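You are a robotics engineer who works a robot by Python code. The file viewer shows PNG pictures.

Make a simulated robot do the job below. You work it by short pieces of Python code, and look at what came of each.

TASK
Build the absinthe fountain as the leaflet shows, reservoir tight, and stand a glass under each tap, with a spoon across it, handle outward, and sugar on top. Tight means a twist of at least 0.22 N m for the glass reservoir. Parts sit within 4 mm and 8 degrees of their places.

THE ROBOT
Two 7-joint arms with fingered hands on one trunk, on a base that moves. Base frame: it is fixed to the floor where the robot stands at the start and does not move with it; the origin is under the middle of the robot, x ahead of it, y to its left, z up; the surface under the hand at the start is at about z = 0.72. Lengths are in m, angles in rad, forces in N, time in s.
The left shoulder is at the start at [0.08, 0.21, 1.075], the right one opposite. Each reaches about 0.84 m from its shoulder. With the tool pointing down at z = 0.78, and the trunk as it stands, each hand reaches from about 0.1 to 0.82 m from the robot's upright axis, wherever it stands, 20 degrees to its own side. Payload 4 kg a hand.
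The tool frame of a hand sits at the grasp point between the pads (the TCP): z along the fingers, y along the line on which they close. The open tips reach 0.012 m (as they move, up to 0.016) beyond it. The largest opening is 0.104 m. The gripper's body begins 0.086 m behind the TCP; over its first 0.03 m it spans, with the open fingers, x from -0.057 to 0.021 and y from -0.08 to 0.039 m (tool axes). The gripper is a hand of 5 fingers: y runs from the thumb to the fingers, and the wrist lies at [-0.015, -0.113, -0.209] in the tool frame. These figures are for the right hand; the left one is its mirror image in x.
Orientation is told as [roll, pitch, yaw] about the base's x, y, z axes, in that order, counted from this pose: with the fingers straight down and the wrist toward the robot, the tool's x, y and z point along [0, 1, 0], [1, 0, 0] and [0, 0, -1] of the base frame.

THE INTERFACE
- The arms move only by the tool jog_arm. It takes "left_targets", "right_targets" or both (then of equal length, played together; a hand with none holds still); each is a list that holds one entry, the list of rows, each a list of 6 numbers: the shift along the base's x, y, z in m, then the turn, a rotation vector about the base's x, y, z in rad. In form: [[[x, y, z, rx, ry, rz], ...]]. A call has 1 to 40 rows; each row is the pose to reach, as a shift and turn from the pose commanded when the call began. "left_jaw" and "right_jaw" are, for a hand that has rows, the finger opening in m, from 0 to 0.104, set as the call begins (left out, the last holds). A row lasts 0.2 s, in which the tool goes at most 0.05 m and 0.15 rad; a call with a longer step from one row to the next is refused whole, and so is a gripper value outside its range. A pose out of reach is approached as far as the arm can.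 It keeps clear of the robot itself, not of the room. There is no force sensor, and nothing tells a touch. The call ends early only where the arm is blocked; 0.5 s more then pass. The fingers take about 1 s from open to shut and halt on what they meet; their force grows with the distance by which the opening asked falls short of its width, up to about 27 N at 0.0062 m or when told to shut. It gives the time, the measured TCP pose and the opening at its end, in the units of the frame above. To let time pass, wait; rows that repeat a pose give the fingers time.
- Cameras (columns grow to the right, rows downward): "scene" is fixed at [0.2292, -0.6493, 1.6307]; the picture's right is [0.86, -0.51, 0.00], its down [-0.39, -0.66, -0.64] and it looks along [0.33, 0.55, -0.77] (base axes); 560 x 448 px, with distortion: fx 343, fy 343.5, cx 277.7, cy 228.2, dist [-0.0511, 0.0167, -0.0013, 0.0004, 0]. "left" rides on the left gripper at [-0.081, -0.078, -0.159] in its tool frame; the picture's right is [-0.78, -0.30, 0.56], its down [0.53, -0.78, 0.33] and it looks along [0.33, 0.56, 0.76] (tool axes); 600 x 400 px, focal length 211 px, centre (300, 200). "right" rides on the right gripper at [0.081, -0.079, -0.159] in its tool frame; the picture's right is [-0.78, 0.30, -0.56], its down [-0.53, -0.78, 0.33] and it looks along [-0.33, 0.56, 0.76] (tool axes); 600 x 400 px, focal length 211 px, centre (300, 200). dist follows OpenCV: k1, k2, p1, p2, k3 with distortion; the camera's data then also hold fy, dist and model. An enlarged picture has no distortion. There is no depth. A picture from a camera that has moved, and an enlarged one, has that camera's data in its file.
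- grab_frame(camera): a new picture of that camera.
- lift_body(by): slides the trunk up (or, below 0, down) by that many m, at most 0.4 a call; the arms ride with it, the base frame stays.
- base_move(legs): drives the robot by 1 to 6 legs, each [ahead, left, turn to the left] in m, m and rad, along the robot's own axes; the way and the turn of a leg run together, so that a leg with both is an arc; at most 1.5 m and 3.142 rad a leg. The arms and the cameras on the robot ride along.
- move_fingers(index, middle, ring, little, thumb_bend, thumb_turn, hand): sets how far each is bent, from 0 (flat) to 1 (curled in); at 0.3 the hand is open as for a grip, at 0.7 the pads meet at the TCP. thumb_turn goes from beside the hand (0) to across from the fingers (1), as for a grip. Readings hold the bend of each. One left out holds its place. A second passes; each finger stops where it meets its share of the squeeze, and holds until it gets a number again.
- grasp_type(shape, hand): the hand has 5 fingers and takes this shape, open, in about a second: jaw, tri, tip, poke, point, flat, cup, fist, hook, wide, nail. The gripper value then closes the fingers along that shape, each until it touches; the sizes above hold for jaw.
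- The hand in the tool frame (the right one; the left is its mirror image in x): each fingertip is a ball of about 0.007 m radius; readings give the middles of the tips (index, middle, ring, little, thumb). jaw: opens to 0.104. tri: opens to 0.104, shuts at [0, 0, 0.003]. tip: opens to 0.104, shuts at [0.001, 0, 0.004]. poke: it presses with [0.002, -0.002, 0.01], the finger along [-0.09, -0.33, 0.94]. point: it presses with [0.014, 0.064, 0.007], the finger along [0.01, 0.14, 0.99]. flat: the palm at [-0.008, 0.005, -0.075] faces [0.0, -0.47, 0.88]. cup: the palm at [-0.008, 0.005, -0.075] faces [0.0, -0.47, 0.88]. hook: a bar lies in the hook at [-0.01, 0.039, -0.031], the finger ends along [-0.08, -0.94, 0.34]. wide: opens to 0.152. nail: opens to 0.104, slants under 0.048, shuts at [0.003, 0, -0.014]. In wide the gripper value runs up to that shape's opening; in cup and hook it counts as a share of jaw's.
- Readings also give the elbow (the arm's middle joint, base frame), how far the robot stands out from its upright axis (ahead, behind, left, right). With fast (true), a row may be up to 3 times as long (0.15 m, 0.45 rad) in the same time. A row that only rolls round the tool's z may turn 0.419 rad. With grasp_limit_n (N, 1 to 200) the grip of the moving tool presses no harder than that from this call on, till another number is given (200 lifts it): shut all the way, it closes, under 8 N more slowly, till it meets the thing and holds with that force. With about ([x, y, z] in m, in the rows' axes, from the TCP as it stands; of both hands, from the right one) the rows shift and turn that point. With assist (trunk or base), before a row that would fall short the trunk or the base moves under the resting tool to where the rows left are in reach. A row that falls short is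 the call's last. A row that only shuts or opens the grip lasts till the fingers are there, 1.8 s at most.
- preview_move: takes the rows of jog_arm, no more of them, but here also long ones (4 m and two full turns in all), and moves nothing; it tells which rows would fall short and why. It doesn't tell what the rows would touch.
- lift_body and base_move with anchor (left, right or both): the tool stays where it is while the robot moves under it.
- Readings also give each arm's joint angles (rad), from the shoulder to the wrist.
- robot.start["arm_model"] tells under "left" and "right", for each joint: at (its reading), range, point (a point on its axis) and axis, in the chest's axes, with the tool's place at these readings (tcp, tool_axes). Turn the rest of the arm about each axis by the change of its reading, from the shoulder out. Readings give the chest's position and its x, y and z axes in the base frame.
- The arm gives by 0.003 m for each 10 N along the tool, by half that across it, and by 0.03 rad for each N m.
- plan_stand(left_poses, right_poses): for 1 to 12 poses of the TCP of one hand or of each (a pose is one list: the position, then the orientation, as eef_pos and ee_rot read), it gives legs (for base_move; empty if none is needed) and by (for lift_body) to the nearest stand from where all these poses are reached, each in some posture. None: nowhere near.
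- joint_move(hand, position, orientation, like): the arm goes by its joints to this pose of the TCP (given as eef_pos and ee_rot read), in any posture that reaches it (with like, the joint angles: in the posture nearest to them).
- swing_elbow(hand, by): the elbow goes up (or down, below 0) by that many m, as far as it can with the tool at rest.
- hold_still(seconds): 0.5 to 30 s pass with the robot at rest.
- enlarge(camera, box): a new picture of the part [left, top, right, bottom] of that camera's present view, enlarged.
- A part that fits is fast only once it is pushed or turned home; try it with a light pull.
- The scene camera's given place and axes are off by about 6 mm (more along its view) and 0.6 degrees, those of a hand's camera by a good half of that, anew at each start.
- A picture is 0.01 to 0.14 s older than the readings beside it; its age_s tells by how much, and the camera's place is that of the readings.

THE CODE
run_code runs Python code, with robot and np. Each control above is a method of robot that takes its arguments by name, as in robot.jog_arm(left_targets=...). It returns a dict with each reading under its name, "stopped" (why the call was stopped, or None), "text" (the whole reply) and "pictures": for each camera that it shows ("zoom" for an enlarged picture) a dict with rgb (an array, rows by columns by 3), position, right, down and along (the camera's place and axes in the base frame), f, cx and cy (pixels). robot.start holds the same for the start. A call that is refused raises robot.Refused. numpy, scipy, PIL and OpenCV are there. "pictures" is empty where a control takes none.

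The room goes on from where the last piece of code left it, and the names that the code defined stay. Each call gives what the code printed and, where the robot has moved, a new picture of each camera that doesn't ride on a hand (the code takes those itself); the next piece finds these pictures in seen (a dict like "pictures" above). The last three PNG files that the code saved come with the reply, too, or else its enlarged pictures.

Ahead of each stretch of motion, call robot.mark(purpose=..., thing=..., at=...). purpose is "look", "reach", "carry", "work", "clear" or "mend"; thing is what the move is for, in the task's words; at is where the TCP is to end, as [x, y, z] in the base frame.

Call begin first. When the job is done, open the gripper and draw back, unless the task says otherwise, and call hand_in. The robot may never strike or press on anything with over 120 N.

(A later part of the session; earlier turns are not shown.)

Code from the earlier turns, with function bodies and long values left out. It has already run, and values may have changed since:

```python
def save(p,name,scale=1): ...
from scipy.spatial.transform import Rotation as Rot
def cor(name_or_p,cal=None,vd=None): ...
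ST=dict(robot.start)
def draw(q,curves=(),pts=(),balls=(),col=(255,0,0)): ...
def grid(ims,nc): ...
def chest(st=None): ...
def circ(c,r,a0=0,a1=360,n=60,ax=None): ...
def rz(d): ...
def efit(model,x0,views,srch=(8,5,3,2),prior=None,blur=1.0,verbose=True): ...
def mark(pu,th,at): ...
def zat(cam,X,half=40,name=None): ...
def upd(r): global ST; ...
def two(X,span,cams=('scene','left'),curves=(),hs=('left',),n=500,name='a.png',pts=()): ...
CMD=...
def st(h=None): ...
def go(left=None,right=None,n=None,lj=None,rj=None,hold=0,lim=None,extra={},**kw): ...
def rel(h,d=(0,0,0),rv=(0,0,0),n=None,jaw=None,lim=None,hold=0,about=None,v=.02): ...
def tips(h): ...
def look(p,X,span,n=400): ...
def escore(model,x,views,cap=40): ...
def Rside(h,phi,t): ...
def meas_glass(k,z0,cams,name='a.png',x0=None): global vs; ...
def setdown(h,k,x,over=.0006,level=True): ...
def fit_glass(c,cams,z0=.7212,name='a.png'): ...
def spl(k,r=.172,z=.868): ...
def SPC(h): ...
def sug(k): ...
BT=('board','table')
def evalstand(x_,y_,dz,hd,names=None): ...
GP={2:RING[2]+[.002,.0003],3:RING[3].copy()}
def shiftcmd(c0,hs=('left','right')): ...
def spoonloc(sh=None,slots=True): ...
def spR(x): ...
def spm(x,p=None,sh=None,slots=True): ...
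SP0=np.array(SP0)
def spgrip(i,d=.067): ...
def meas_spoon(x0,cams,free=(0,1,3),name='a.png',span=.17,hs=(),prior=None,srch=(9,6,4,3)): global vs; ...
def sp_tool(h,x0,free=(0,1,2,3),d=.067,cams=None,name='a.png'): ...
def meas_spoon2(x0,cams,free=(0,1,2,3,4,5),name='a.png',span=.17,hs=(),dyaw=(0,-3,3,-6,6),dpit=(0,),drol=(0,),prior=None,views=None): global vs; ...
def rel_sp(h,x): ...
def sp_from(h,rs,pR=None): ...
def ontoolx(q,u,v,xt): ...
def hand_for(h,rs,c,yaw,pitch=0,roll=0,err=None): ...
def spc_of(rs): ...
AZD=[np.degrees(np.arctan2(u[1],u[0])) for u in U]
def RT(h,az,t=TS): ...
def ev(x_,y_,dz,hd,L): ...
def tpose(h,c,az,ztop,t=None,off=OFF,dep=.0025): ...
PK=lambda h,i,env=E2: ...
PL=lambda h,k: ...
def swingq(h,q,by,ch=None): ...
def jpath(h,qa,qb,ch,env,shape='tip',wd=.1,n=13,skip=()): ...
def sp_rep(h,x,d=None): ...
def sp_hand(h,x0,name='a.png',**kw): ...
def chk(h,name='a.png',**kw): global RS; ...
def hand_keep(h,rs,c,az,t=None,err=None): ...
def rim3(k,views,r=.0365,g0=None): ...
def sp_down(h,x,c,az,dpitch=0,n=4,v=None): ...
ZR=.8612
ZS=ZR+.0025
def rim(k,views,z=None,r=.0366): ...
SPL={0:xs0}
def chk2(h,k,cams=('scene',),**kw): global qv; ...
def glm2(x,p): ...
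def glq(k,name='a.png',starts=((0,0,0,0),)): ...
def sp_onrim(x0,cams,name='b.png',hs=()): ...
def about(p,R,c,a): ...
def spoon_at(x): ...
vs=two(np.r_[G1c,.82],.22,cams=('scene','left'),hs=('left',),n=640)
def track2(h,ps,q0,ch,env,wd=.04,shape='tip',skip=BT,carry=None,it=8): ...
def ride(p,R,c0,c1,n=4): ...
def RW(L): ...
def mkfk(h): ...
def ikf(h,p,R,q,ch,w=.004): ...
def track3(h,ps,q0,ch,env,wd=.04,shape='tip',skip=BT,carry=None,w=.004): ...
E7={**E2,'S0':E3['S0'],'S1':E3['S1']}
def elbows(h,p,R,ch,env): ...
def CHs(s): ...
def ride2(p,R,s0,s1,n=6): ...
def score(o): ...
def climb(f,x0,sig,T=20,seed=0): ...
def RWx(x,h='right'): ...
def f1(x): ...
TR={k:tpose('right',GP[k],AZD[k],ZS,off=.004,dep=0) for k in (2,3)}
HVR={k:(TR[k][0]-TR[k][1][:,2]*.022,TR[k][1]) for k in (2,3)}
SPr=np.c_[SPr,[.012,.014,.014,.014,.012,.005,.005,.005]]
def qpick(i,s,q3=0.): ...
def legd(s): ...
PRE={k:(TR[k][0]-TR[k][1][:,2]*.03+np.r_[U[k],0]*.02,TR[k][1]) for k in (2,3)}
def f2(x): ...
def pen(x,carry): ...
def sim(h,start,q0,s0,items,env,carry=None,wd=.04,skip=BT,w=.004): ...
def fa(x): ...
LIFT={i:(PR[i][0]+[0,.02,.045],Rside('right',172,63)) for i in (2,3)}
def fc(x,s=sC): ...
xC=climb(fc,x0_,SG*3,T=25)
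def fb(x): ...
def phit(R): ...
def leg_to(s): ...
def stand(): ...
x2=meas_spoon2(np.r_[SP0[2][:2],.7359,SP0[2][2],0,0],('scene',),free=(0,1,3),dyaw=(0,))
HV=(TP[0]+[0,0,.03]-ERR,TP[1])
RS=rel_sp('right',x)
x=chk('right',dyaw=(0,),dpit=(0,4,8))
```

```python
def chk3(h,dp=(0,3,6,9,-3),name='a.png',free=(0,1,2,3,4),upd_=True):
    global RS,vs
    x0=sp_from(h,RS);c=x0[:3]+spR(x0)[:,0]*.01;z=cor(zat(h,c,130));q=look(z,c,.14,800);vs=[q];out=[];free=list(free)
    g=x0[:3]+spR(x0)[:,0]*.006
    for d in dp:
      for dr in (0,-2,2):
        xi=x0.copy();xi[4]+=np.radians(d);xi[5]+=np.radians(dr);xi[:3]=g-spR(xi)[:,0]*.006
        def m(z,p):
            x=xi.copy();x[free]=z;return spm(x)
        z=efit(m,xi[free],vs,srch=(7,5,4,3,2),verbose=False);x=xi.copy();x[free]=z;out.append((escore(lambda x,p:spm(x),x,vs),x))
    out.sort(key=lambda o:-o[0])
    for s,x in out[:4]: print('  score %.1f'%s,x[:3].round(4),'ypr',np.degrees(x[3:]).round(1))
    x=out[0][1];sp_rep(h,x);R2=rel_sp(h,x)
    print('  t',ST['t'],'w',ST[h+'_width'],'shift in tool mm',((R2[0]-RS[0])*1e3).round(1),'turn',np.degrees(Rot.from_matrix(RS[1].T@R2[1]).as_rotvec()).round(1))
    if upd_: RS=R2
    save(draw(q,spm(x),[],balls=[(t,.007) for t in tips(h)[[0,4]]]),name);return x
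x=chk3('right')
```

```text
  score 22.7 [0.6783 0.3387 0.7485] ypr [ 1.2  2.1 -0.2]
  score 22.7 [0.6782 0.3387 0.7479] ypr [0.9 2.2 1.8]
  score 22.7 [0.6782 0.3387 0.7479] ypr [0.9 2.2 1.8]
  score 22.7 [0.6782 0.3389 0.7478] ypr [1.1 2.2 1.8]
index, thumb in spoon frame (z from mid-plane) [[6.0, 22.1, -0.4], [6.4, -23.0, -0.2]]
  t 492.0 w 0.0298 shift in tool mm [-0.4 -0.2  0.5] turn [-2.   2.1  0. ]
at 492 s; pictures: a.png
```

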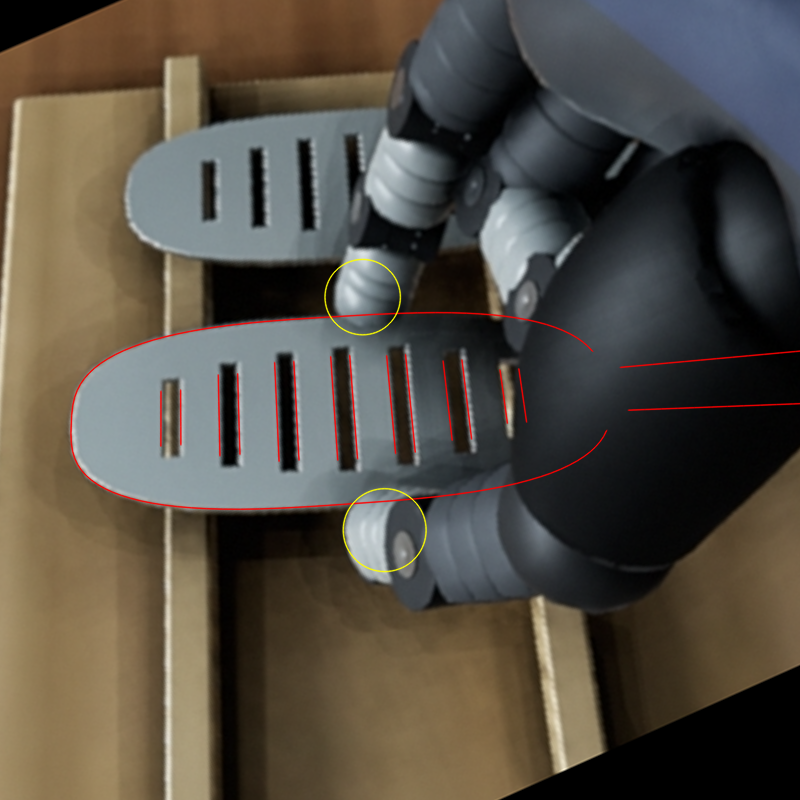

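```python
go(right=[(LIFT[2][0]+[-.003,0,.004],LIFT[2][1])])
c0=chest();upd(robot.base_move(legs=[leg_to((0.0,0.325,.14,stand()[3]))]));shiftcmd(c0);print(stand());st('right')
x=chk3('right')
sC_=stand();q=np.array(ST['right_joint angles'])
ERR=np.array([.004,0,-.0015])
def place_poses(h,k,err):
    T=hand_keep(h,RS,np.r_[GP[k],ZS+.002],AZD[k],err=err);H=(T[0]-T[1][:,2]*.022,T[1]);u=np.r_[np.cos(np.radians(AZD[k])),np.sin(np.radians(AZD[k])),0]
    return (H[0]+u*.024+[0,0,.007],T[1]),H,T
P_,H_,T_=place_poses('right',2,ERR);print(P_[0],H_[0],T_[0],phit(T_[1]))
q2,o=sim('right',CMD['right'],q,sC_,[('w',RWx(xC)+[P_,H_])],E7,carry=SPr);print(o)
```

```text
right t 493.1 cmd [0.68   0.3586 0.7868] [27.  0. 82.] cam-cmd [ 5.6  2.5 -2.7] eef-cmd [ 5.1  0.9 -4. ] rot [ 0.3 -0.   0.2] w 0.0298 q [ 0.2   0.66  0.08  0.84  0.71 -1.71 -1.12] elb [0.48 0.19 0.97]
(np.float64(-0.0021), np.float64(0.3221), np.float64(0.1371), np.float64(22.2))
right t 495.1 cmd [0.5178 0.3561 0.7856] [27.   0.  82.1] cam-cmd [ 6.1  3.5 -1.5] eef-cmd [ 5.8  3.  -1.2] rot [ 0.1 -0.2  0.2] w 0.0298 q [ 0.2   0.66  0.08  0.84  0.7  -1.71 -1.12] elb [0.31 0.19 0.96]
  score 22.5 [0.5161 0.3602 0.7823] ypr [-8.5  2.6 -0.2]
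  score 22.5 [0.5161 0.3602 0.7824] ypr [-8.5  2.6 -0.2]
  score 22.4 [0.5161 0.3602 0.7824] ypr [-8.5  2.6 -0.2]
  score 22.4 [0.5161 0.3602 0.7824] ypr [-8.6  2.6 -0.2]
index, thumb in spoon frame (z from mid-plane) [[5.8, 22.3, -0.3], [6.7, -22.8, -0.1]]
  t 495.1 w 0.0298 shift in tool mm [-0.  -0.2  0.1] turn [ 0.   0.3 -0.6]
[ 0.5014 -0.128   0.8955] [ 0.518  -0.1107  0.8885] [ 0.525  -0.1035  0.8689] (np.float64(46.1), np.float64(63.0))
{'err': 0.0, 'arm': (0.063, 'taps', 4), 'hand': (0.007, 'G2', 22), 'torso': 0.036, 'lim': 0.14, 'q': [0.83, 0.37, 0.58, 1.69, 0.35, -1.44, -0.08], 'elb': [[0.19, 0.16, 0.91], [0.16, 0.17, 0.91], [0.24, 0.13, 0.93]], 'n': [23], 'xmin': 0.415, 'ends': [[0.518, -0.111, 0.888]]}
at 495 s; pictures: scene, a.png
```

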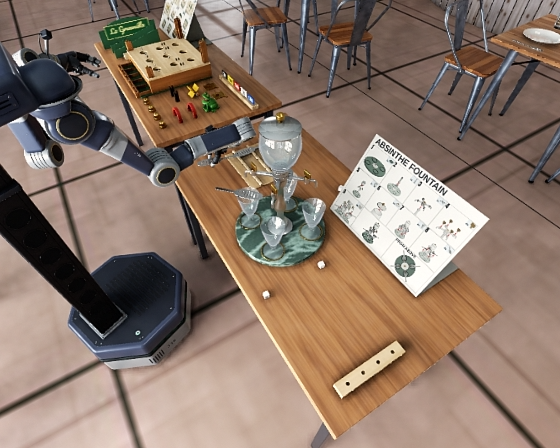

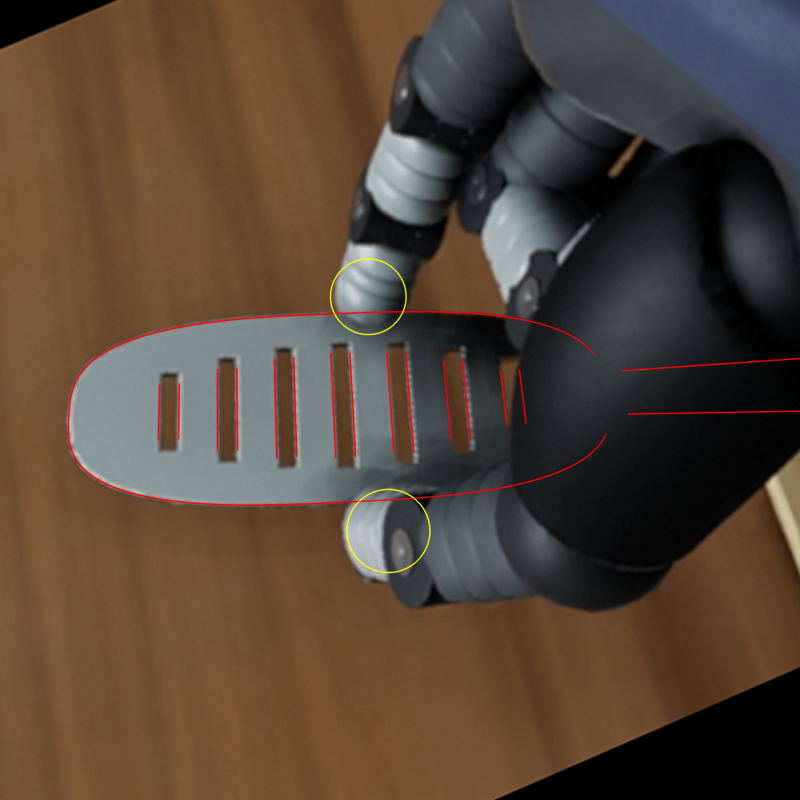

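```python
q2,o=sim('right',CMD['right'],q,sC_,[('w',RWx(xC)+[P_,H_])],E7,carry=SPr,skip=BT+('G2',));print(o)
assert o['hand'][0]>.015
go(right=RWx(xC)+[P_+(.8,),H_+(.5,)],hold=1)
x=chk3('right',name='b.png')
x,g=chk2('right',2)
```

```text
{'err': 0.0, 'arm': (0.063, 'taps', 4), 'hand': (0.028, 'taps', 22), 'torso': 0.036, 'lim': 0.14, 'q': [0.83, 0.37, 0.58, 1.69, 0.35, -1.44, -0.08], 'elb': [[0.19, 0.16, 0.91], [0.16, 0.17, 0.91], [0.24, 0.13, 0.93]], 'n': [23], 'xmin': 0.415, 'ends': [[0.518, -0.111, 0.888]]}
right t 500.2 cmd [ 0.518  -0.1107  0.8885] [ 27.   -0.4 -43.1] cam-cmd [ 5.   2.2 -2.3] eef-cmd [ 6.2  1.4 -2.5] rot [0.  0.1 0.3] w 0.0292 q [ 0.76  0.4   0.68  1.66  0.33 -1.44 -0.12] elb [0.25 0.13 0.93]
  score 17.5 [ 0.5283 -0.1034  0.8834] ypr [-132.1    5.3   -0.1]
  score 17.5 [ 0.5283 -0.1034  0.8834] ypr [-132.2    5.3   -0.1]
  score 17.5 [ 0.5283 -0.1034  0.8834] ypr [-132.2    5.4   -0.1]
  score 17.3 [ 0.5282 -0.1033  0.884 ] ypr [-132.1    4.9   -2.1]
index, thumb in spoon frame (z from mid-plane) [[6.4, 22.4, 0.5], [6.2, -23.4, 0.8]]
  t 500.2 w 0.0292 shift in tool mm [-0.9  0.9  0.7] turn [-0.1  2.6  1.4]
  score 18.3 [ 0.5284 -0.1035  0.8833] ypr [-131.6    5.9   -0.2]
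  score 18.3 [ 0.5284 -0.1035  0.8833] ypr [-131.6    5.9   -0.2]
  score 18.1 [ 0.5283 -0.1034  0.8835] ypr [-132.3    5.1   -0.1]
index, thumb in spoon frame (z from mid-plane) [[6.6, 22.2, 0.7], [5.9, -23.6, 0.9]]
  t 500.2 w 0.0292 shift in tool mm [-0.1  0.1  0.1] turn (roll,pitch,yaw) [-0.2  0.5  0.5]
rim [ 0.5331 -0.0979  0.8612] -GP [-0.9 -0.4] spoon-rim (along,across,up) [ 7.3  0.5 22.1]
  score 12.8 [ 0.5301 -0.1023  0.8833] ypr [-133.     5.9   -0.2]
scene rim [ 0.5345 -0.0977  0.8612] spoon-rim [ 6.3  0.  22.1]
at 500 s; pictures: scene, b.png, a.png
```

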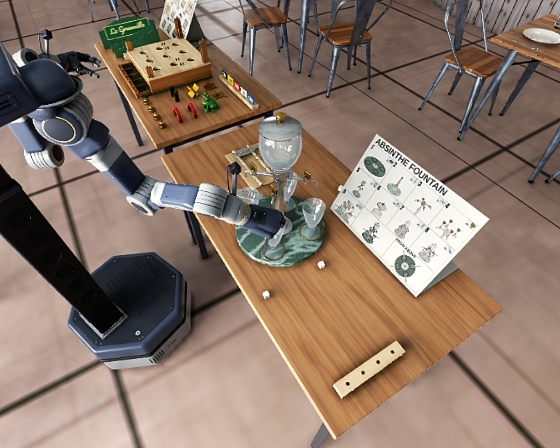

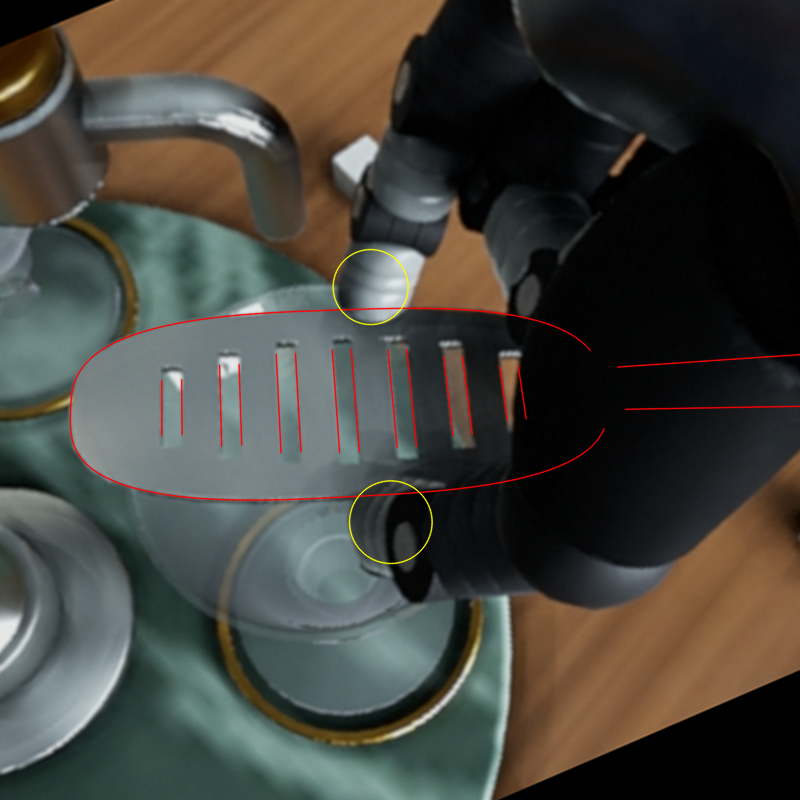

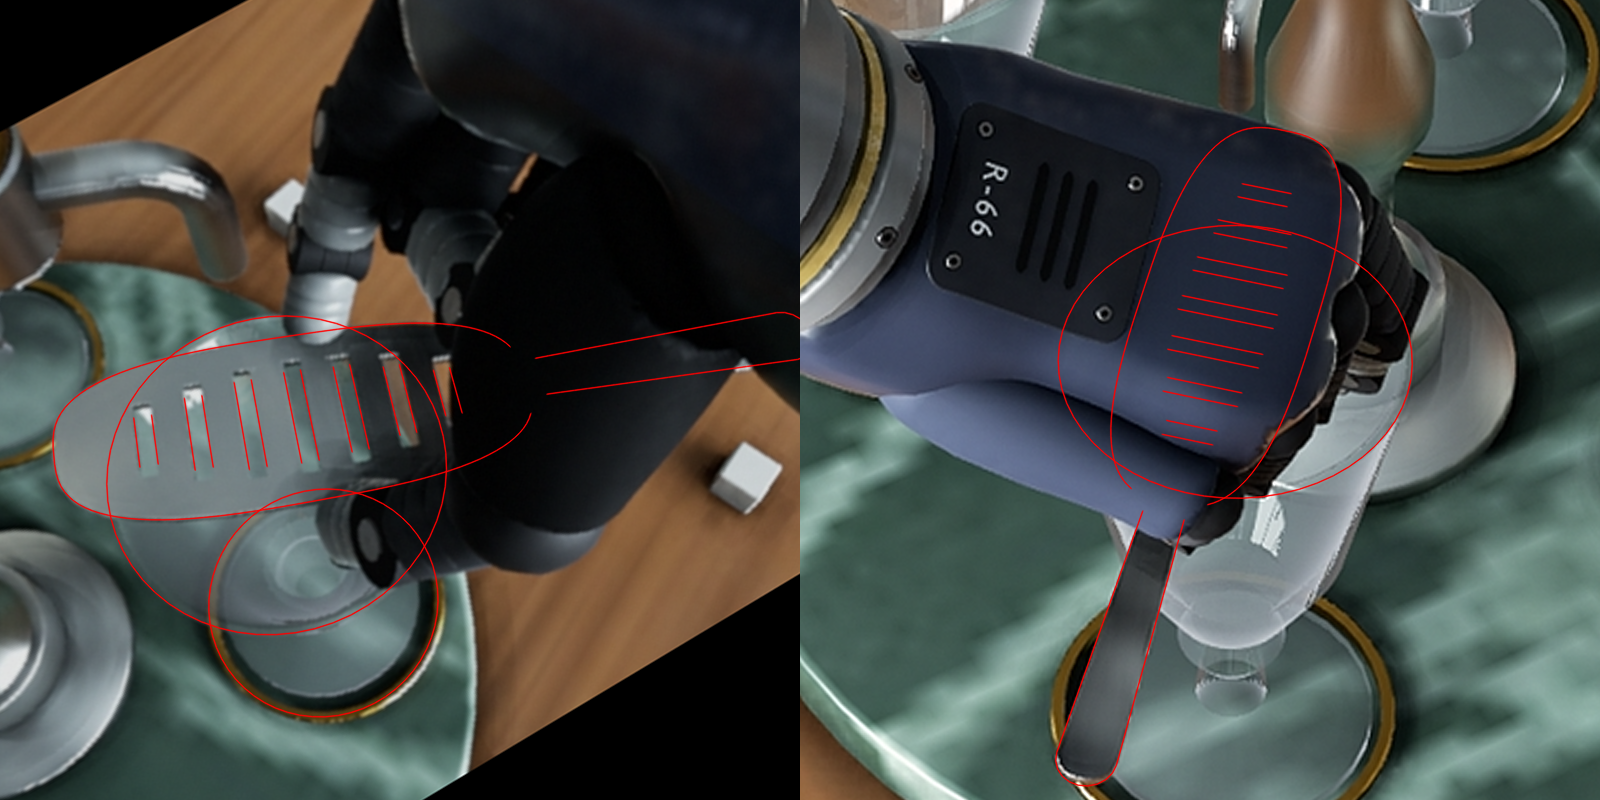

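```python
u=np.r_[np.cos(np.radians(AZD[2])),np.sin(np.radians(AZD[2]))]
sp_down('right',x,np.r_[g[:2]+u*.0003,ZS+.0015],AZD[2],dpitch=-3)
x=chk3('right',name='b.png',dp=(0,-2,2))
g=np.r_[rim(2,vs),ZR];A=spR(np.r_[0,0,0,np.radians(AZD[2]),0,0]).T
print('rim-GP',((g[:2]-GP[2])*1e3).round(1),'spoon-rim',(A@(x[:3]-g)*1e3).round(1))
q_=two(x[:3]+spR(x)[:,0]*.02,.16,cams=('scene',),hs=(),n=800,name='a.png')[0][1]
save(grid([draw(vs[0],spm(x)+[circ(g,.0366)],[]),draw(q_,spm(x)+[circ(g,.0366)],[])],2),'a.png')
```

```text
right t 501.2 cmd [ 0.5224 -0.1049  0.8707] [ 24.   -0.7 -45.3] cam-cmd [ 5.3  1.8 -1.2] eef-cmd [ 5.3  2.3 -1.3] rot [-0.3  0.1  0. ] w 0.029 q [ 0.69  0.34  0.66  1.68  0.26 -1.34 -0.05] elb [0.23 0.14 0.92]
  score 17.5 [ 0.5333 -0.0983  0.8671] ypr [-134.6    2.1   -1.7]
  score 17.4 [ 0.5334 -0.0984  0.8665] ypr [-134.8    2.1    0.3]
  score 17.4 [ 0.5333 -0.0984  0.867 ] ypr [-134.4    2.4   -1.7]
  score 17.4 [ 0.5333 -0.0984  0.867 ] ypr [-134.3    2.4   -1.7]
index, thumb in spoon frame (z from mid-plane) [[6.6, 22.4, 0.6], [5.5, -23.9, 0.2]]
  t 501.2 w 0.029 shift in tool mm [ 0.5 -0.1 -0.7] turn [-2.  -0.5 -0.5]
rim-GP [-0.5 -1.1] spoon-rim [-0.1 -0.3  5.9]
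at 501 s; pictures: scene, b.png, a.png
```

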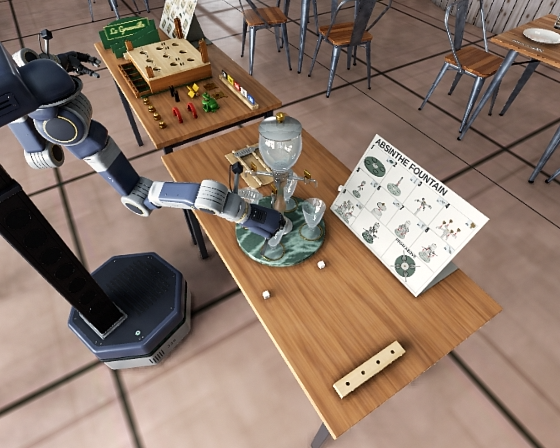

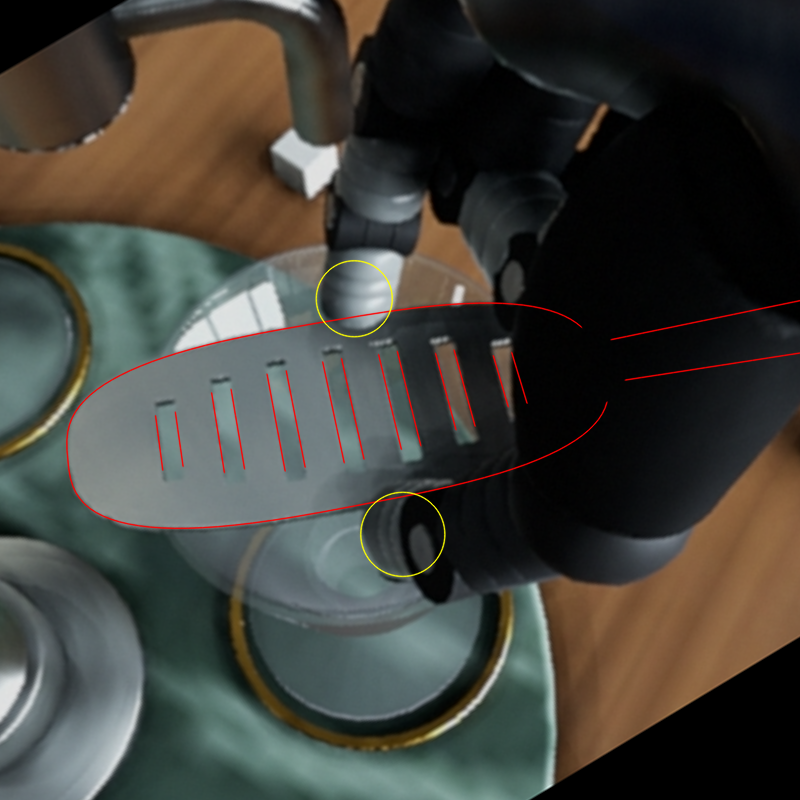

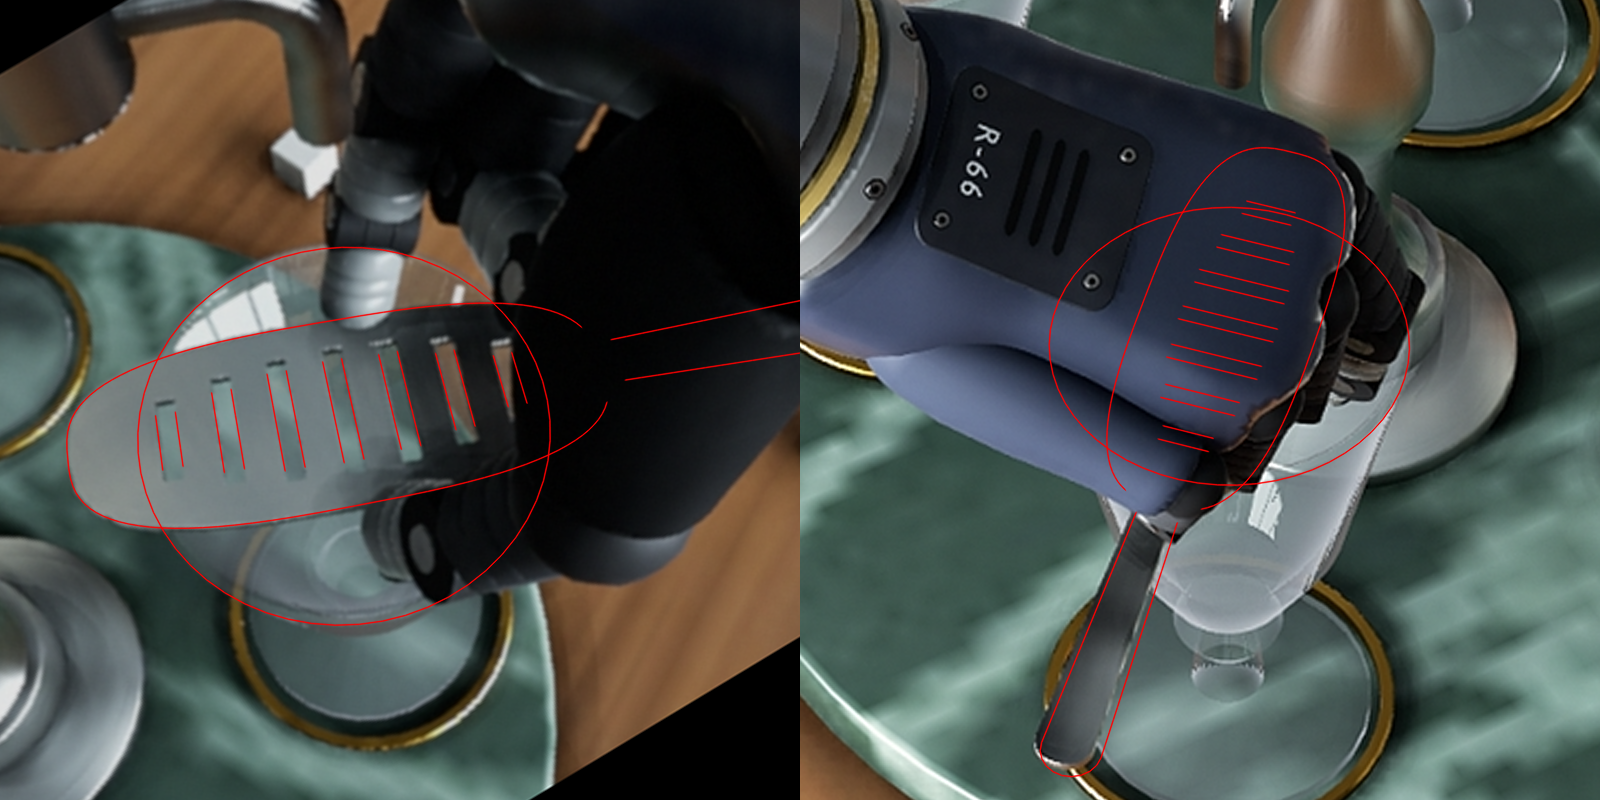

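```python
mark('clear','spoon on the near-right glass',P_[0])
rel('right',n=1,jaw=0.038,hold=1)
xs=x.copy();xs[2]=ZS;xs[4:]=0
z=cor(zat('right',xs[:3],130));qv=look(z,xs[:3],.14,800)
xs=meas_spoon2(xs,None,views=[qv],free=(0,1,3),dyaw=(0,),hs=('right',));sp_rep('right',xs)
g=np.r_[rim(2,[qv]),ZR];print('rim-GP',((g[:2]-GP[2])*1e3).round(1),'spoon-rim',(A@(xs[:3]-g)*1e3).round(1))
save(draw(qv,spm(xs)+[circ(g,.0366)],[]),'a.png')
```

```text
right t 502.4 cmd [ 0.5224 -0.1049  0.8707] [ 24.   -0.7 -45.3] cam-cmd [ 5.4  1.9 -0.7] eef-cmd [ 5.3  2.4 -0.8] rot [-0.3  0.1  0. ] w 0.036 q [ 0.69  0.34  0.65  1.68  0.26 -1.35 -0.05] elb [0.23 0.14 0.92]
  score 17.2 [ 0.5335 -0.0985  0.8637] ypr [-135.5    0.     0. ]
index, thumb in spoon frame (z from mid-plane) [[6.8, 26.0, 4.2], [6.0, -26.5, 4.2]]
rim-GP [-1.6 -0.8] spoon-rim [-0.6  0.9  2.5]
at 502 s; pictures: scene, a.png
```

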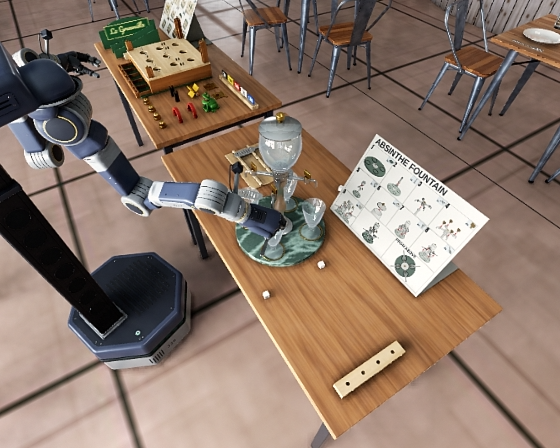

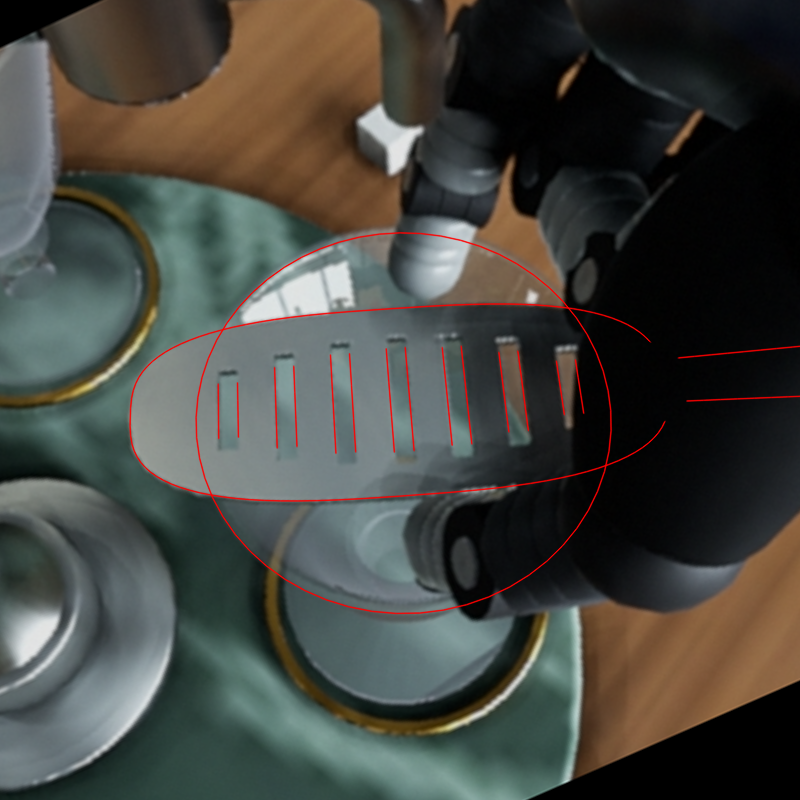

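```python
SPL[2]=xs.copy()
E9=dict(E7,S2=spoon_at(xs))
p,R=CMD['right'];q=np.array(ST['right_joint angles'])
TP3=tpose('right',np.r_[SP0[3][:2]],np.degrees(SP0[3][2]),.7359,off=.005,dep=0)
ERR=np.array([.0045,.001,-.0025])
HV3=(TP3[0]+[0,0,.03]-ERR,TP3[1])
sE2=(0.159,0.3245,0.14,22.2)
pe=ride2(*HV3,sE2,sC_)[0][-1];print(pe[0])
Wr=[(p-R[:,2]*.025,R,.5),(P_[0]+[0,0,.003],Rside('right',46,62))]+RWx(xC)[::-1][:2]+[(np.array([.49,.28,.89]),Rside('right',135,66)),(pe[0]+[0,0,.012],pe[1])]
q3,o=sim('right',CMD['right'],q,sC_,[('w',Wr),('b',sE2),('w',[HV3,TP3])],E9,skip=BT+('G2','S2'));print('return',o)
q_,o=sim('right',Wr[0][:2],q,sC_,[('w',Wr[1:])],E9);print('return',o)
def far_items(x):
    W=RWx(x[:25]);s=(x[25],x[26],.14,x[27])
    return [('w',[(TP3[0]+[0,0,.02],TP3[1])]+W[:2]),('b',s),('w',W[2:]+[PRE[3]])]
def f(x):
    q_,o=sim('right',TP3,q3,sE2,far_items(x),E9,carry=SPr,skip=BT+('G3',))
    return min(o['arm'][0]-.005,o['hand'][0]*1.3,o['torso']+.02,o['lim']*.3+.005,.05)-o['err']*5-.0005*o['n'][-1]-max(0,.405-o['xmin']),o
x0=np.r_[.66,.42,.82,165,63,.53,.42,.905,118,65,.43,-.11,.915,75,65,.48,-.21,.915,85,65,.62,-.21,.91,118,63,.05,.11,8]
print(f(x0))
xF=climb(f,x0,np.r_[np.tile([.012,.012,.008,6,2],5),.012,.015,3],T=45)
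```

```text
[0.5226 0.3924 0.7674]
return {'err': 0.0, 'arm': (0.07, 'taps', 18), 'hand': (0.021, 'taps', 0), 'torso': 0.036, 'lim': 0.14, 'q': [0.17, 0.87, -0.17, 0.34, 0.88, -1.5, -1.32], 'elb': [[0.14, 0.17, 0.91], [0.34, 0.19, 0.98], [0.52, 0.2, 1.01]], 'n': [25, 33, 36], 'xmin': 0.415, 'ends': [[0.523, 0.392, 0.779], [0.684, 0.395, 0.782], [0.688, 0.396, 0.738]]}
return {'err': 0.0, 'arm': (0.07, 'taps', 17), 'hand': (0.02, 'G2', 0), 'torso': 0.036, 'lim': 0.14, 'q': [0.17, 0.79, -0.1, 0.62, 0.81, -1.65, -1.18], 'elb': [[0.16, 0.17, 0.91], [0.21, 0.16, 0.92], [0.35, 0.2, 0.99]], 'n': [24], 'xmin': 0.415, 'ends': [[0.523, 0.392, 0.779]]}
(-0.0235, {'err': 0.002, 'arm': (0.032, 'S1', 4), 'hand': (0.021, 'S1', 17), 'torso': 0.022, 'lim': 0.0, 'q': [0.47, 1.31, 0.07, 0.03, 0.71, -1.48, -1.1], 'elb': [[0.23, 0.08, 0.92], [0.08, -0.06, 0.93], [0.43, -0.18, 1.12]], 'n': [11, 19, 37], 'xmin': 0.431, 'ends': [[0.53, 0.42, 0.905], [0.433, 0.112, 0.905], [0.709, -0.123, 0.892]]})
175 trials 0.0095 [0.671, 0.429, 0.83, 177.822, 61.852, 0.546, 0.441, 0.917, 122.703, 70.111, 0.428, -0.137, 0.914, 75.056, 66.241, 0.485, -0.205, 0.907, 82.256, 63.513, 0.614, -0.227, 0.927, 115.385, 65.555, 0.033, 0.072, 13.043] {'err': 0.0, 'arm': (0.034, 'S1', 5), 'hand': (0.023, 'taps', 20), 'torso': 0.02, 'lim': 0.15, 'q': [0.51, 1.24, 0.05, 0.18, 0.73, -1.51, -1.02], 'elb': [[0.31, 0.12, 0.91], [0.07, -0.1, 0.93], [0.42, -0.19, 1.1]], 'n': [12, 20, 39], 'xmin': 0.429, 'ends': [[0.546, 0.441, 0.917], [0.434, 0.125, 0.917], [0.709, -0.123, 0.892]]}
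at 502 s; pictures: none, as the robot has not moved
```

```python
mark('reach','spoon for the far-right glass',TP3[0])
go(right=Wr)
xs=meas_spoon2(SPL[2],('scene',),free=(0,1,3),dyaw=(0,));SPL[2]=xs
gs=rim(2,vs);print('rim',gs.round(4),'spoon-rim',(A@(xs[:3]-np.r_[gs,ZR])*1e3).round(1))
x,im=glq(2,name='c.png');save(im,'b.png')
q=np.array(ST['right_joint angles'])
q3,o=sim('right',CMD['right'],q,stand(),[('b',sE2),('w',[HV3,TP3])],E9);print(o)
```

```text
right t 508.1 cmd [0.5226 0.3924 0.7794] [27.   0.  90.9] cam-cmd [ 4.5  2.5 -1.2] eef-cmd [ 4.7  2.5 -0.6] rot [ 0.1 -0.2  0.1] w 0.0368 q [ 0.13  0.8   0.02  0.59  0.73 -1.66 -1.22] elb [0.35 0.21 0.99]
  score 35.0 [ 0.5347 -0.0973  0.8637] ypr [-135.1    0.     0. ]
rim [ 0.5336 -0.0979] spoon-rim [-1.2  0.5  2.5]
2 foot-ring [1.9 1.6] lean [-0.1 -0.2] rim [ 0.5335 -0.0975]
{'err': 0.0, 'arm': (0.086, 'S1', 5), 'hand': (0.142, 'S0', 10), 'torso': 0.079, 'lim': 0.3, 'q': [0.15, 0.87, -0.06, 0.34, 0.78, -1.51, -1.33], 'elb': [[0.42, 0.21, 0.99], [0.48, 0.2, 0.99], [0.52, 0.21, 1.01]], 'n': [8, 11], 'xmin': 0.543, 'ends': [[0.683, 0.393, 0.781], [0.688, 0.396, 0.738]]}
at 508 s; pictures: scene, a.png, c.png, b.png
```

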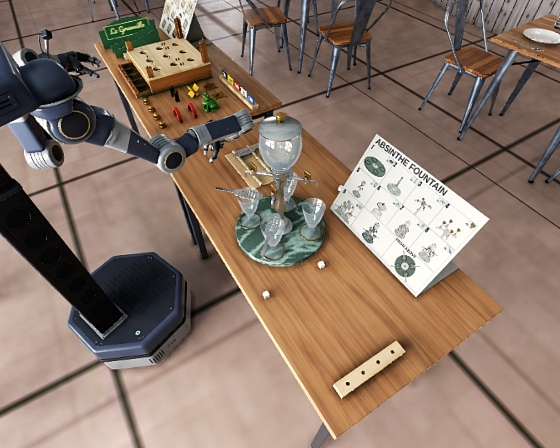

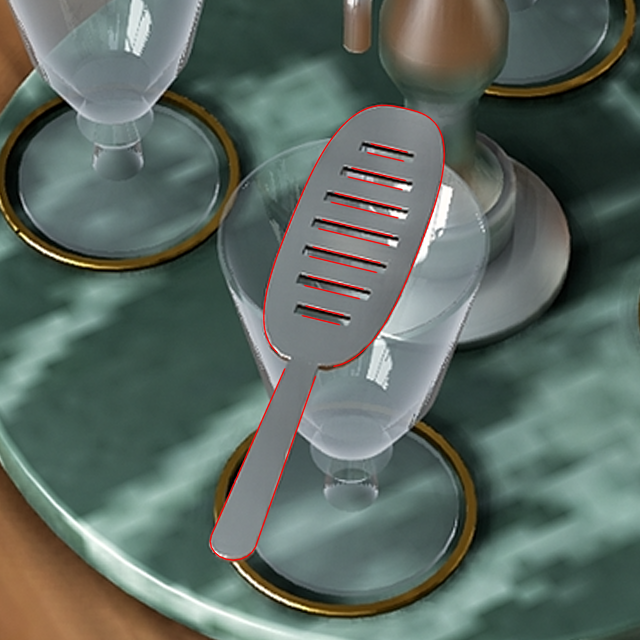

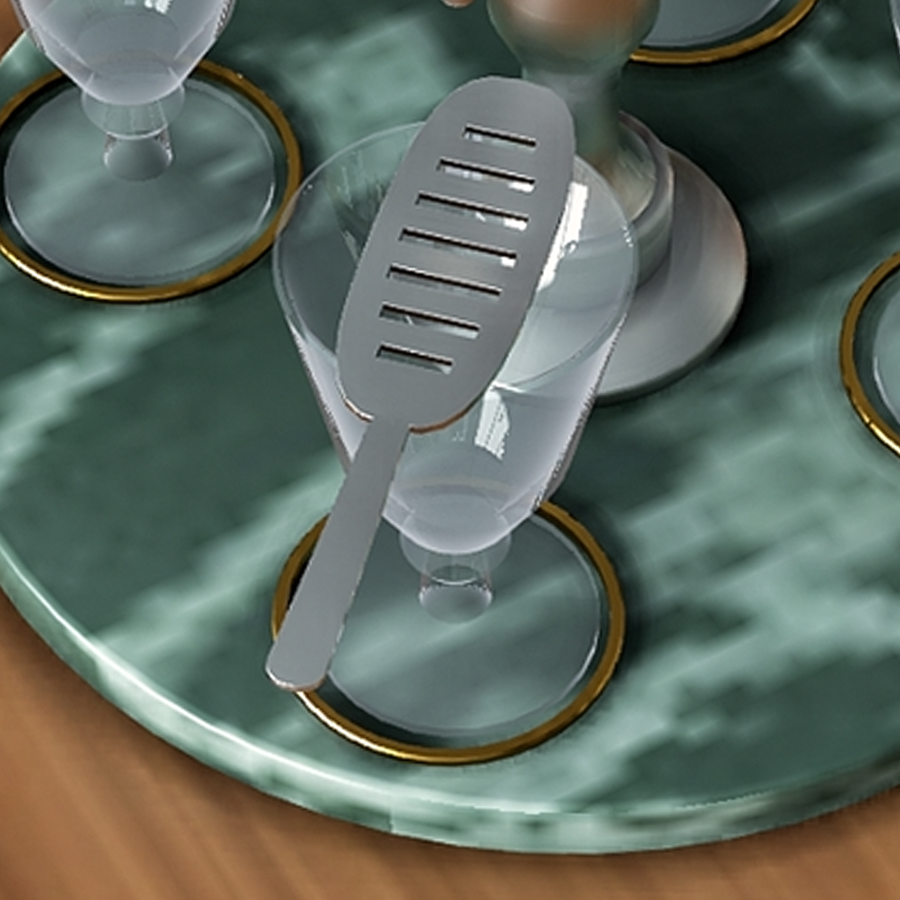

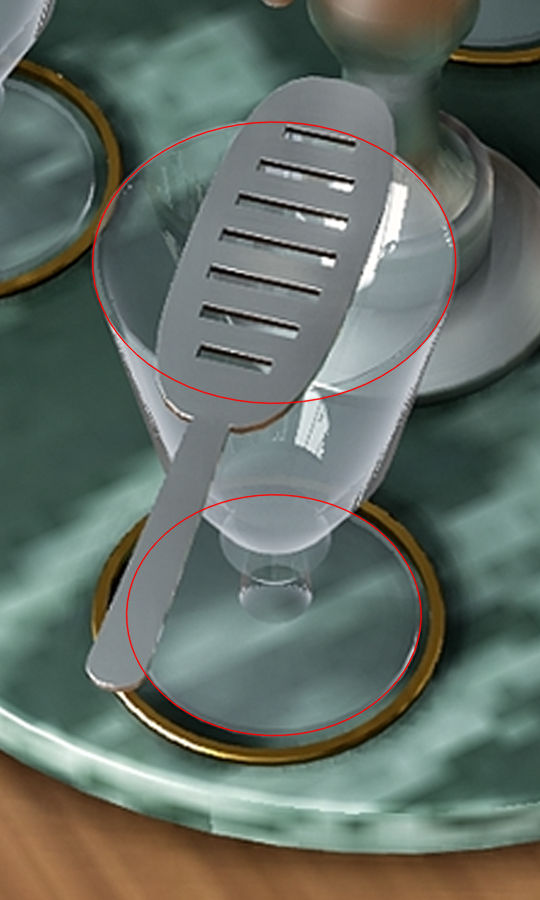

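```python
c0=chest();upd(robot.base_move(legs=[leg_to((0.158,0.3245,.14,stand()[3]))]));shiftcmd(c0);print(stand());st('right')
x3=np.r_[SP0[3][:2],.7362,SP0[3][2],0,0]
x=sp_hand('right',x3,free=(0,1,2,3),dyaw=(0,))
```

```text
(np.float64(0.1566), np.float64(0.3244), np.float64(0.1366), np.float64(22.1))
right t 510.1 cmd [0.6807 0.3923 0.7772] [27.   0.  90.8] cam-cmd [ 5.1  3.8 -1.1] eef-cmd [ 5.7  2.6 -0.1] rot [ 0.2 -0.2  0.1] w 0.0368 q [ 0.13  0.8   0.02  0.6   0.73 -1.66 -1.22] elb [0.5  0.21 0.99]
  score 22.4 [0.6819 0.3963 0.7357] ypr [0.8 0.  0. ]
index, thumb in spoon frame (z from mid-plane) [[1.6, 25.9, 37.6], [2.8, -27.0, 39.4]]
at 510 s; pictures: scene, a.png
```

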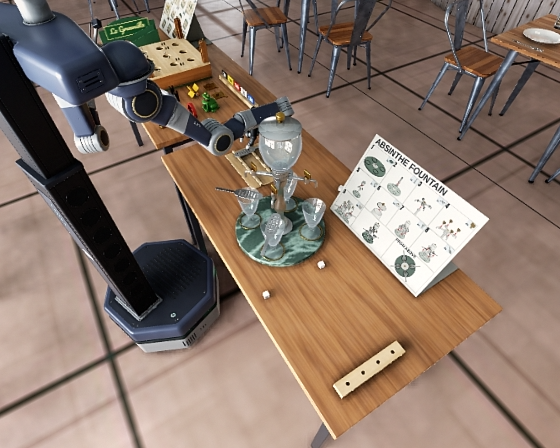

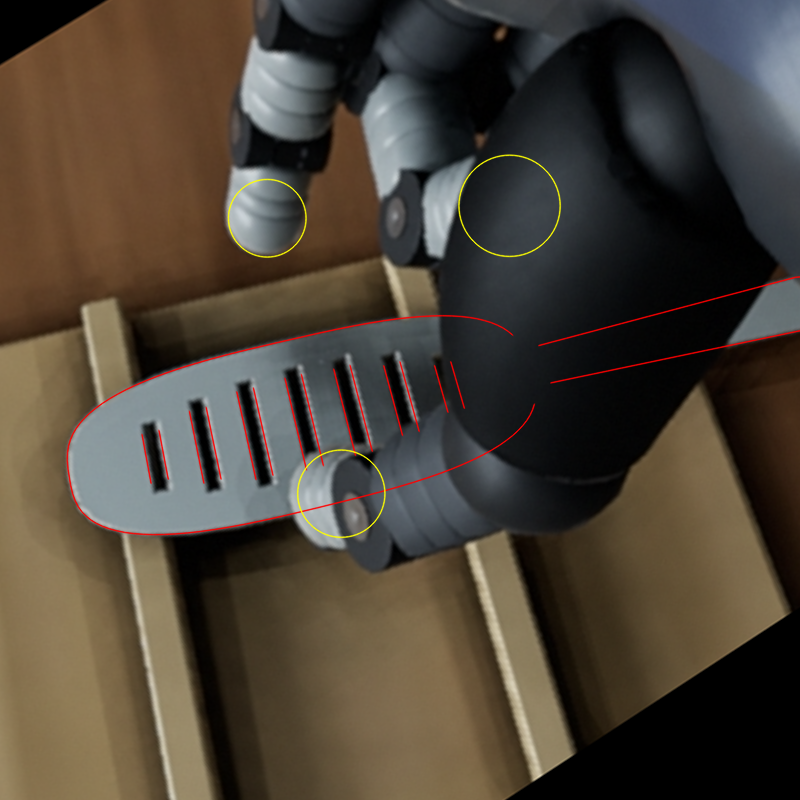

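```python
rel('right',d=(0.003,0.0005,-0.0385),n=4,hold=1,jaw=.041)
x=sp_hand('right',x,free=(0,1,2,3),dyaw=(0,))
```

```text
right t 511.4 cmd [0.6837 0.3928 0.7387] [27.   0.  90.8] cam-cmd [7.3 4.1 0.1] eef-cmd [5.1 2.8 0.2] rot [ 0.2 -0.2  0.1] w 0.04 q [ 0.13  0.87  0.02  0.35  0.72 -1.53 -1.34] elb [0.52 0.21 1.  ]
  score 23.0 [0.6836 0.3961 0.7367] ypr [0.5 0.  0. ]
index, thumb in spoon frame (z from mid-plane) [[5.4, 27.5, -0.5], [6.0, -27.5, 1.1]]
at 511 s; pictures: scene, a.png
```

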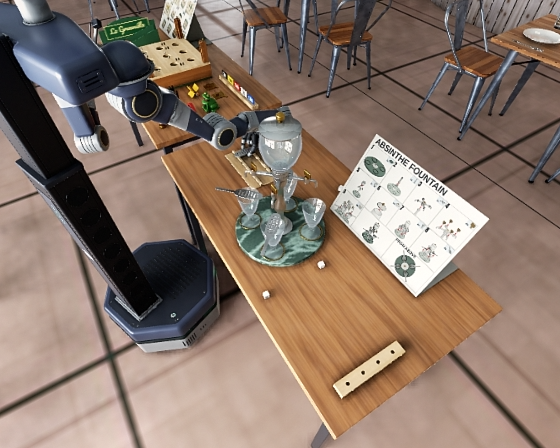

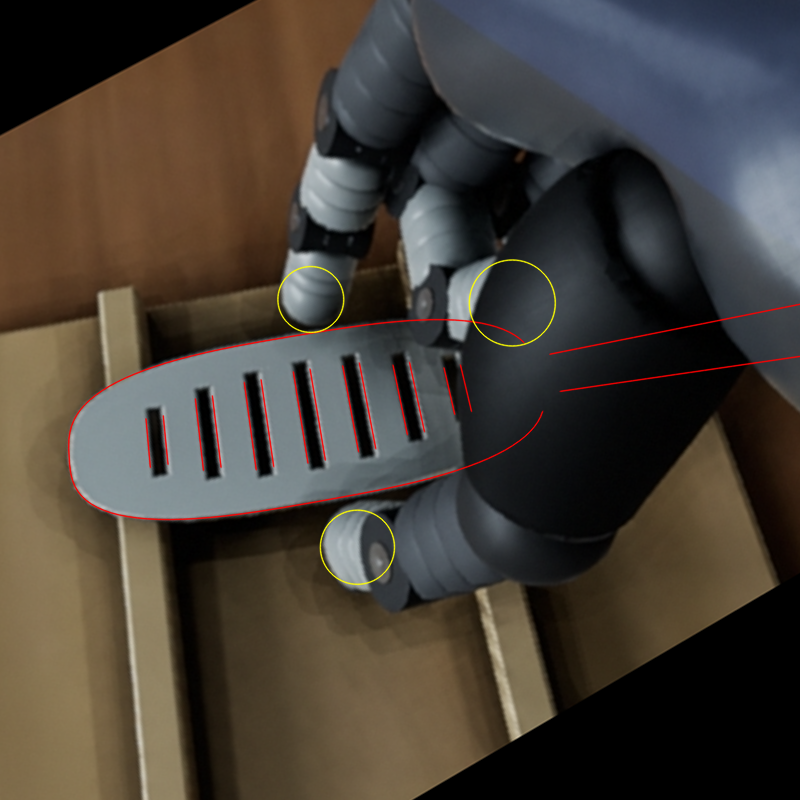

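```python
q3=np.array(ST['right_joint angles']);sE2=stand();E9['S2']=spoon_at(SPL[2]);TP3=CMD['right']
def f(x):
    q_,o=sim('right',TP3,q3,sE2,far_items(x),E9,carry=SPr,skip=BT+('G3',))
    return min(o['arm'][0]-.005,o['hand'][0]*1.3,o['torso']+.025,o['lim']*.3+.0,.05)-o['err']*5-.0005*o['n'][-1]-max(0,.405-o['xmin']),o
print(f(xF))
xF=climb(f,xF,np.r_[np.tile([.012,.012,.008,6,2],5),.012,.015,3],T=50,seed=1)
```

```text
(0.0091, {'err': 0.0, 'arm': (0.047, 'S1', 6), 'hand': (0.022, 'taps', 20), 'torso': 0.026, 'lim': 0.12, 'q': [0.49, 1.24, 0.23, 0.18, 0.55, -1.52, -1.04], 'elb': [[0.3, 0.13, 0.91], [0.06, -0.12, 0.93], [0.42, -0.18, 1.1]], 'n': [12, 20, 39], 'xmin': 0.43, 'ends': [[0.546, 0.441, 0.917], [0.436, 0.126, 0.921], [0.709, -0.123, 0.892]]})
218 trials 0.0215 [0.659, 0.426, 0.828, 164.626, 64.913, 0.517, 0.447, 0.921, 128.412, 71.043, 0.437, -0.166, 0.925, 73.412, 66.328, 0.486, -0.268, 0.906, 74.254, 64.426, 0.568, -0.23, 0.943, 94.281, 71.445, 0.031, 0.066, 12.893] {'err': 0.0, 'arm': (0.046, 'S1', 4), 'hand': (0.034, 'S2', 26), 'torso': 0.03, 'lim': 0.14, 'q': [0.48, 1.24, 0.22, 0.17, 0.57, -1.51, -1.03], 'elb': [[0.26, 0.05, 0.91], [0.1, -0.11, 0.92], [0.42, -0.19, 1.1]], 'n': [10, 18, 39], 'xmin': 0.406, 'ends': [[0.517, 0.447, 0.921], [0.406, 0.13, 0.925], [0.709, -0.123, 0.892]]}
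at 511 s; pictures: none, as the robot has not moved
```

```python
xF=climb(f,xF,np.r_[np.tile([.012,.012,.008,6,2],5),.012,.015,3],T=50,seed=2)
s=(xF[25],xF[26],.14,xF[27])
q_,o=sim('right',TP3,q3,sE2,far_items(xF)+[('w',[HVR[3],TR[3]])],E9,carry=SPr,skip=BT+('G3',));print(o)
```

```text
184 trials 0.0255 [0.655, 0.445, 0.831, 165.316, 67.329, 0.517, 0.446, 0.929, 127.218, 70.1, 0.427, -0.156, 0.925, 73.851, 65.847, 0.491, -0.266, 0.909, 82.602, 62.854, 0.568, -0.222, 0.933, 97.093, 72.088, 0.032, 0.013, 12.893] {'err': 0.0, 'arm': (0.049, 'S1', 4), 'hand': (0.034, 'S2', 25), 'torso': 0.028, 'lim': 0.15, 'q': [0.36, 1.14, 0.24, 0.38, 0.56, -1.53, -0.92], 'elb': [[0.26, 0.04, 0.91], [0.06, -0.17, 0.93], [0.42, -0.21, 1.07]], 'n': [10, 18, 37], 'xmin': 0.407, 'ends': [[0.517, 0.446, 0.929], [0.407, 0.075, 0.932], [0.709, -0.123, 0.892]]}
{'err': 0.0, 'arm': (0.049, 'S1', 4), 'hand': (0.018, 'taps', 39), 'torso': 0.028, 'lim': 0.15, 'q': [0.3, 0.97, 0.24, 0.59, 0.58, -1.55, -0.87], 'elb': [[0.24, -0.01, 0.91], [0.14, -0.16, 0.91], [0.39, -0.19, 1.03]], 'n': [10, 18, 37, 40], 'xmin': 0.407, 'ends': [[0.517, 0.446, 0.929], [0.407, 0.075, 0.932], [0.709, -0.123, 0.892], [0.685, -0.099, 0.866]]}
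at 511 s; pictures: none, as the robot has not moved
```

```python
rel('right',d=(0,0,-0.0012),n=1,hold=0)
rel('right',n=1,jaw=0,hold=2,lim=10)
x=sp_hand('right',x,free=(0,1,2,3,5),dyaw=(0,),name='b.png')
RS=rel_sp('right',x)
mark('carry','spoon onto the far-right glass',TR[3][0])
rel('right',d=(0,0,.012),n=2)
x=chk3('right')
```

```text
right t 511.9 cmd [0.6837 0.3928 0.7375] [27.   0.  90.8] cam-cmd [4.6 4.7 0.2] eef-cmd [4.4 2.9 1.1] rot [ 0.2 -0.1  0.1] w 0.04 q [ 0.13  0.87  0.02  0.35  0.72 -1.52 -1.34] elb [0.51 0.21 1.  ]
right t 513.5 cmd [0.6837 0.3928 0.7375] [27.   0.  90.8] cam-cmd [4.6 4.7 0.2] eef-cmd [4.4 3.  1.1] rot [ 0.2 -0.1  0.1] w 0.0296 q [ 0.13  0.87  0.02  0.35  0.72 -1.52 -1.34] elb [0.51 0.21 1.  ]
  score 21.6 [0.6817 0.3951 0.7376] ypr [ 1.   0.  -0.3]
index, thumb in spoon frame (z from mid-plane) [[4.5, 22.8, -1.8], [4.9, -22.1, -1.1]]
right t 514.3 cmd [0.6837 0.3928 0.7495] [27.   0.  90.8] cam-cmd [4.3 3.4 0.7] eef-cmd [5.3 3.2 2.7] rot [ 0.2 -0.1  0.2] w 0.0296 q [ 0.13  0.84  0.02  0.44  0.72 -1.57 -1.3 ] elb [0.51 0.21 1.  ]
  score 21.7 [0.6809 0.3946 0.748 ] ypr [1.2 3.6 1.7]
  score 21.6 [0.6809 0.3947 0.748 ] ypr [1.3 3.6 1.7]
  score 21.6 [0.6809 0.3946 0.748 ] ypr [1.2 3.7 1.7]
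  score 21.6 [0.6809 0.3947 0.748 ] ypr [1.3 3.6 1.7]
index, thumb in spoon frame (z from mid-plane) [[5.1, 21.9, -0.1], [5.4, -22.9, 2.1]]
  t 514.3 w 0.0296 shift in tool mm [-0.5  0.8  2.1] turn [2.  3.6 0.1]
at 514 s; pictures: scene, b.png, a.png
```

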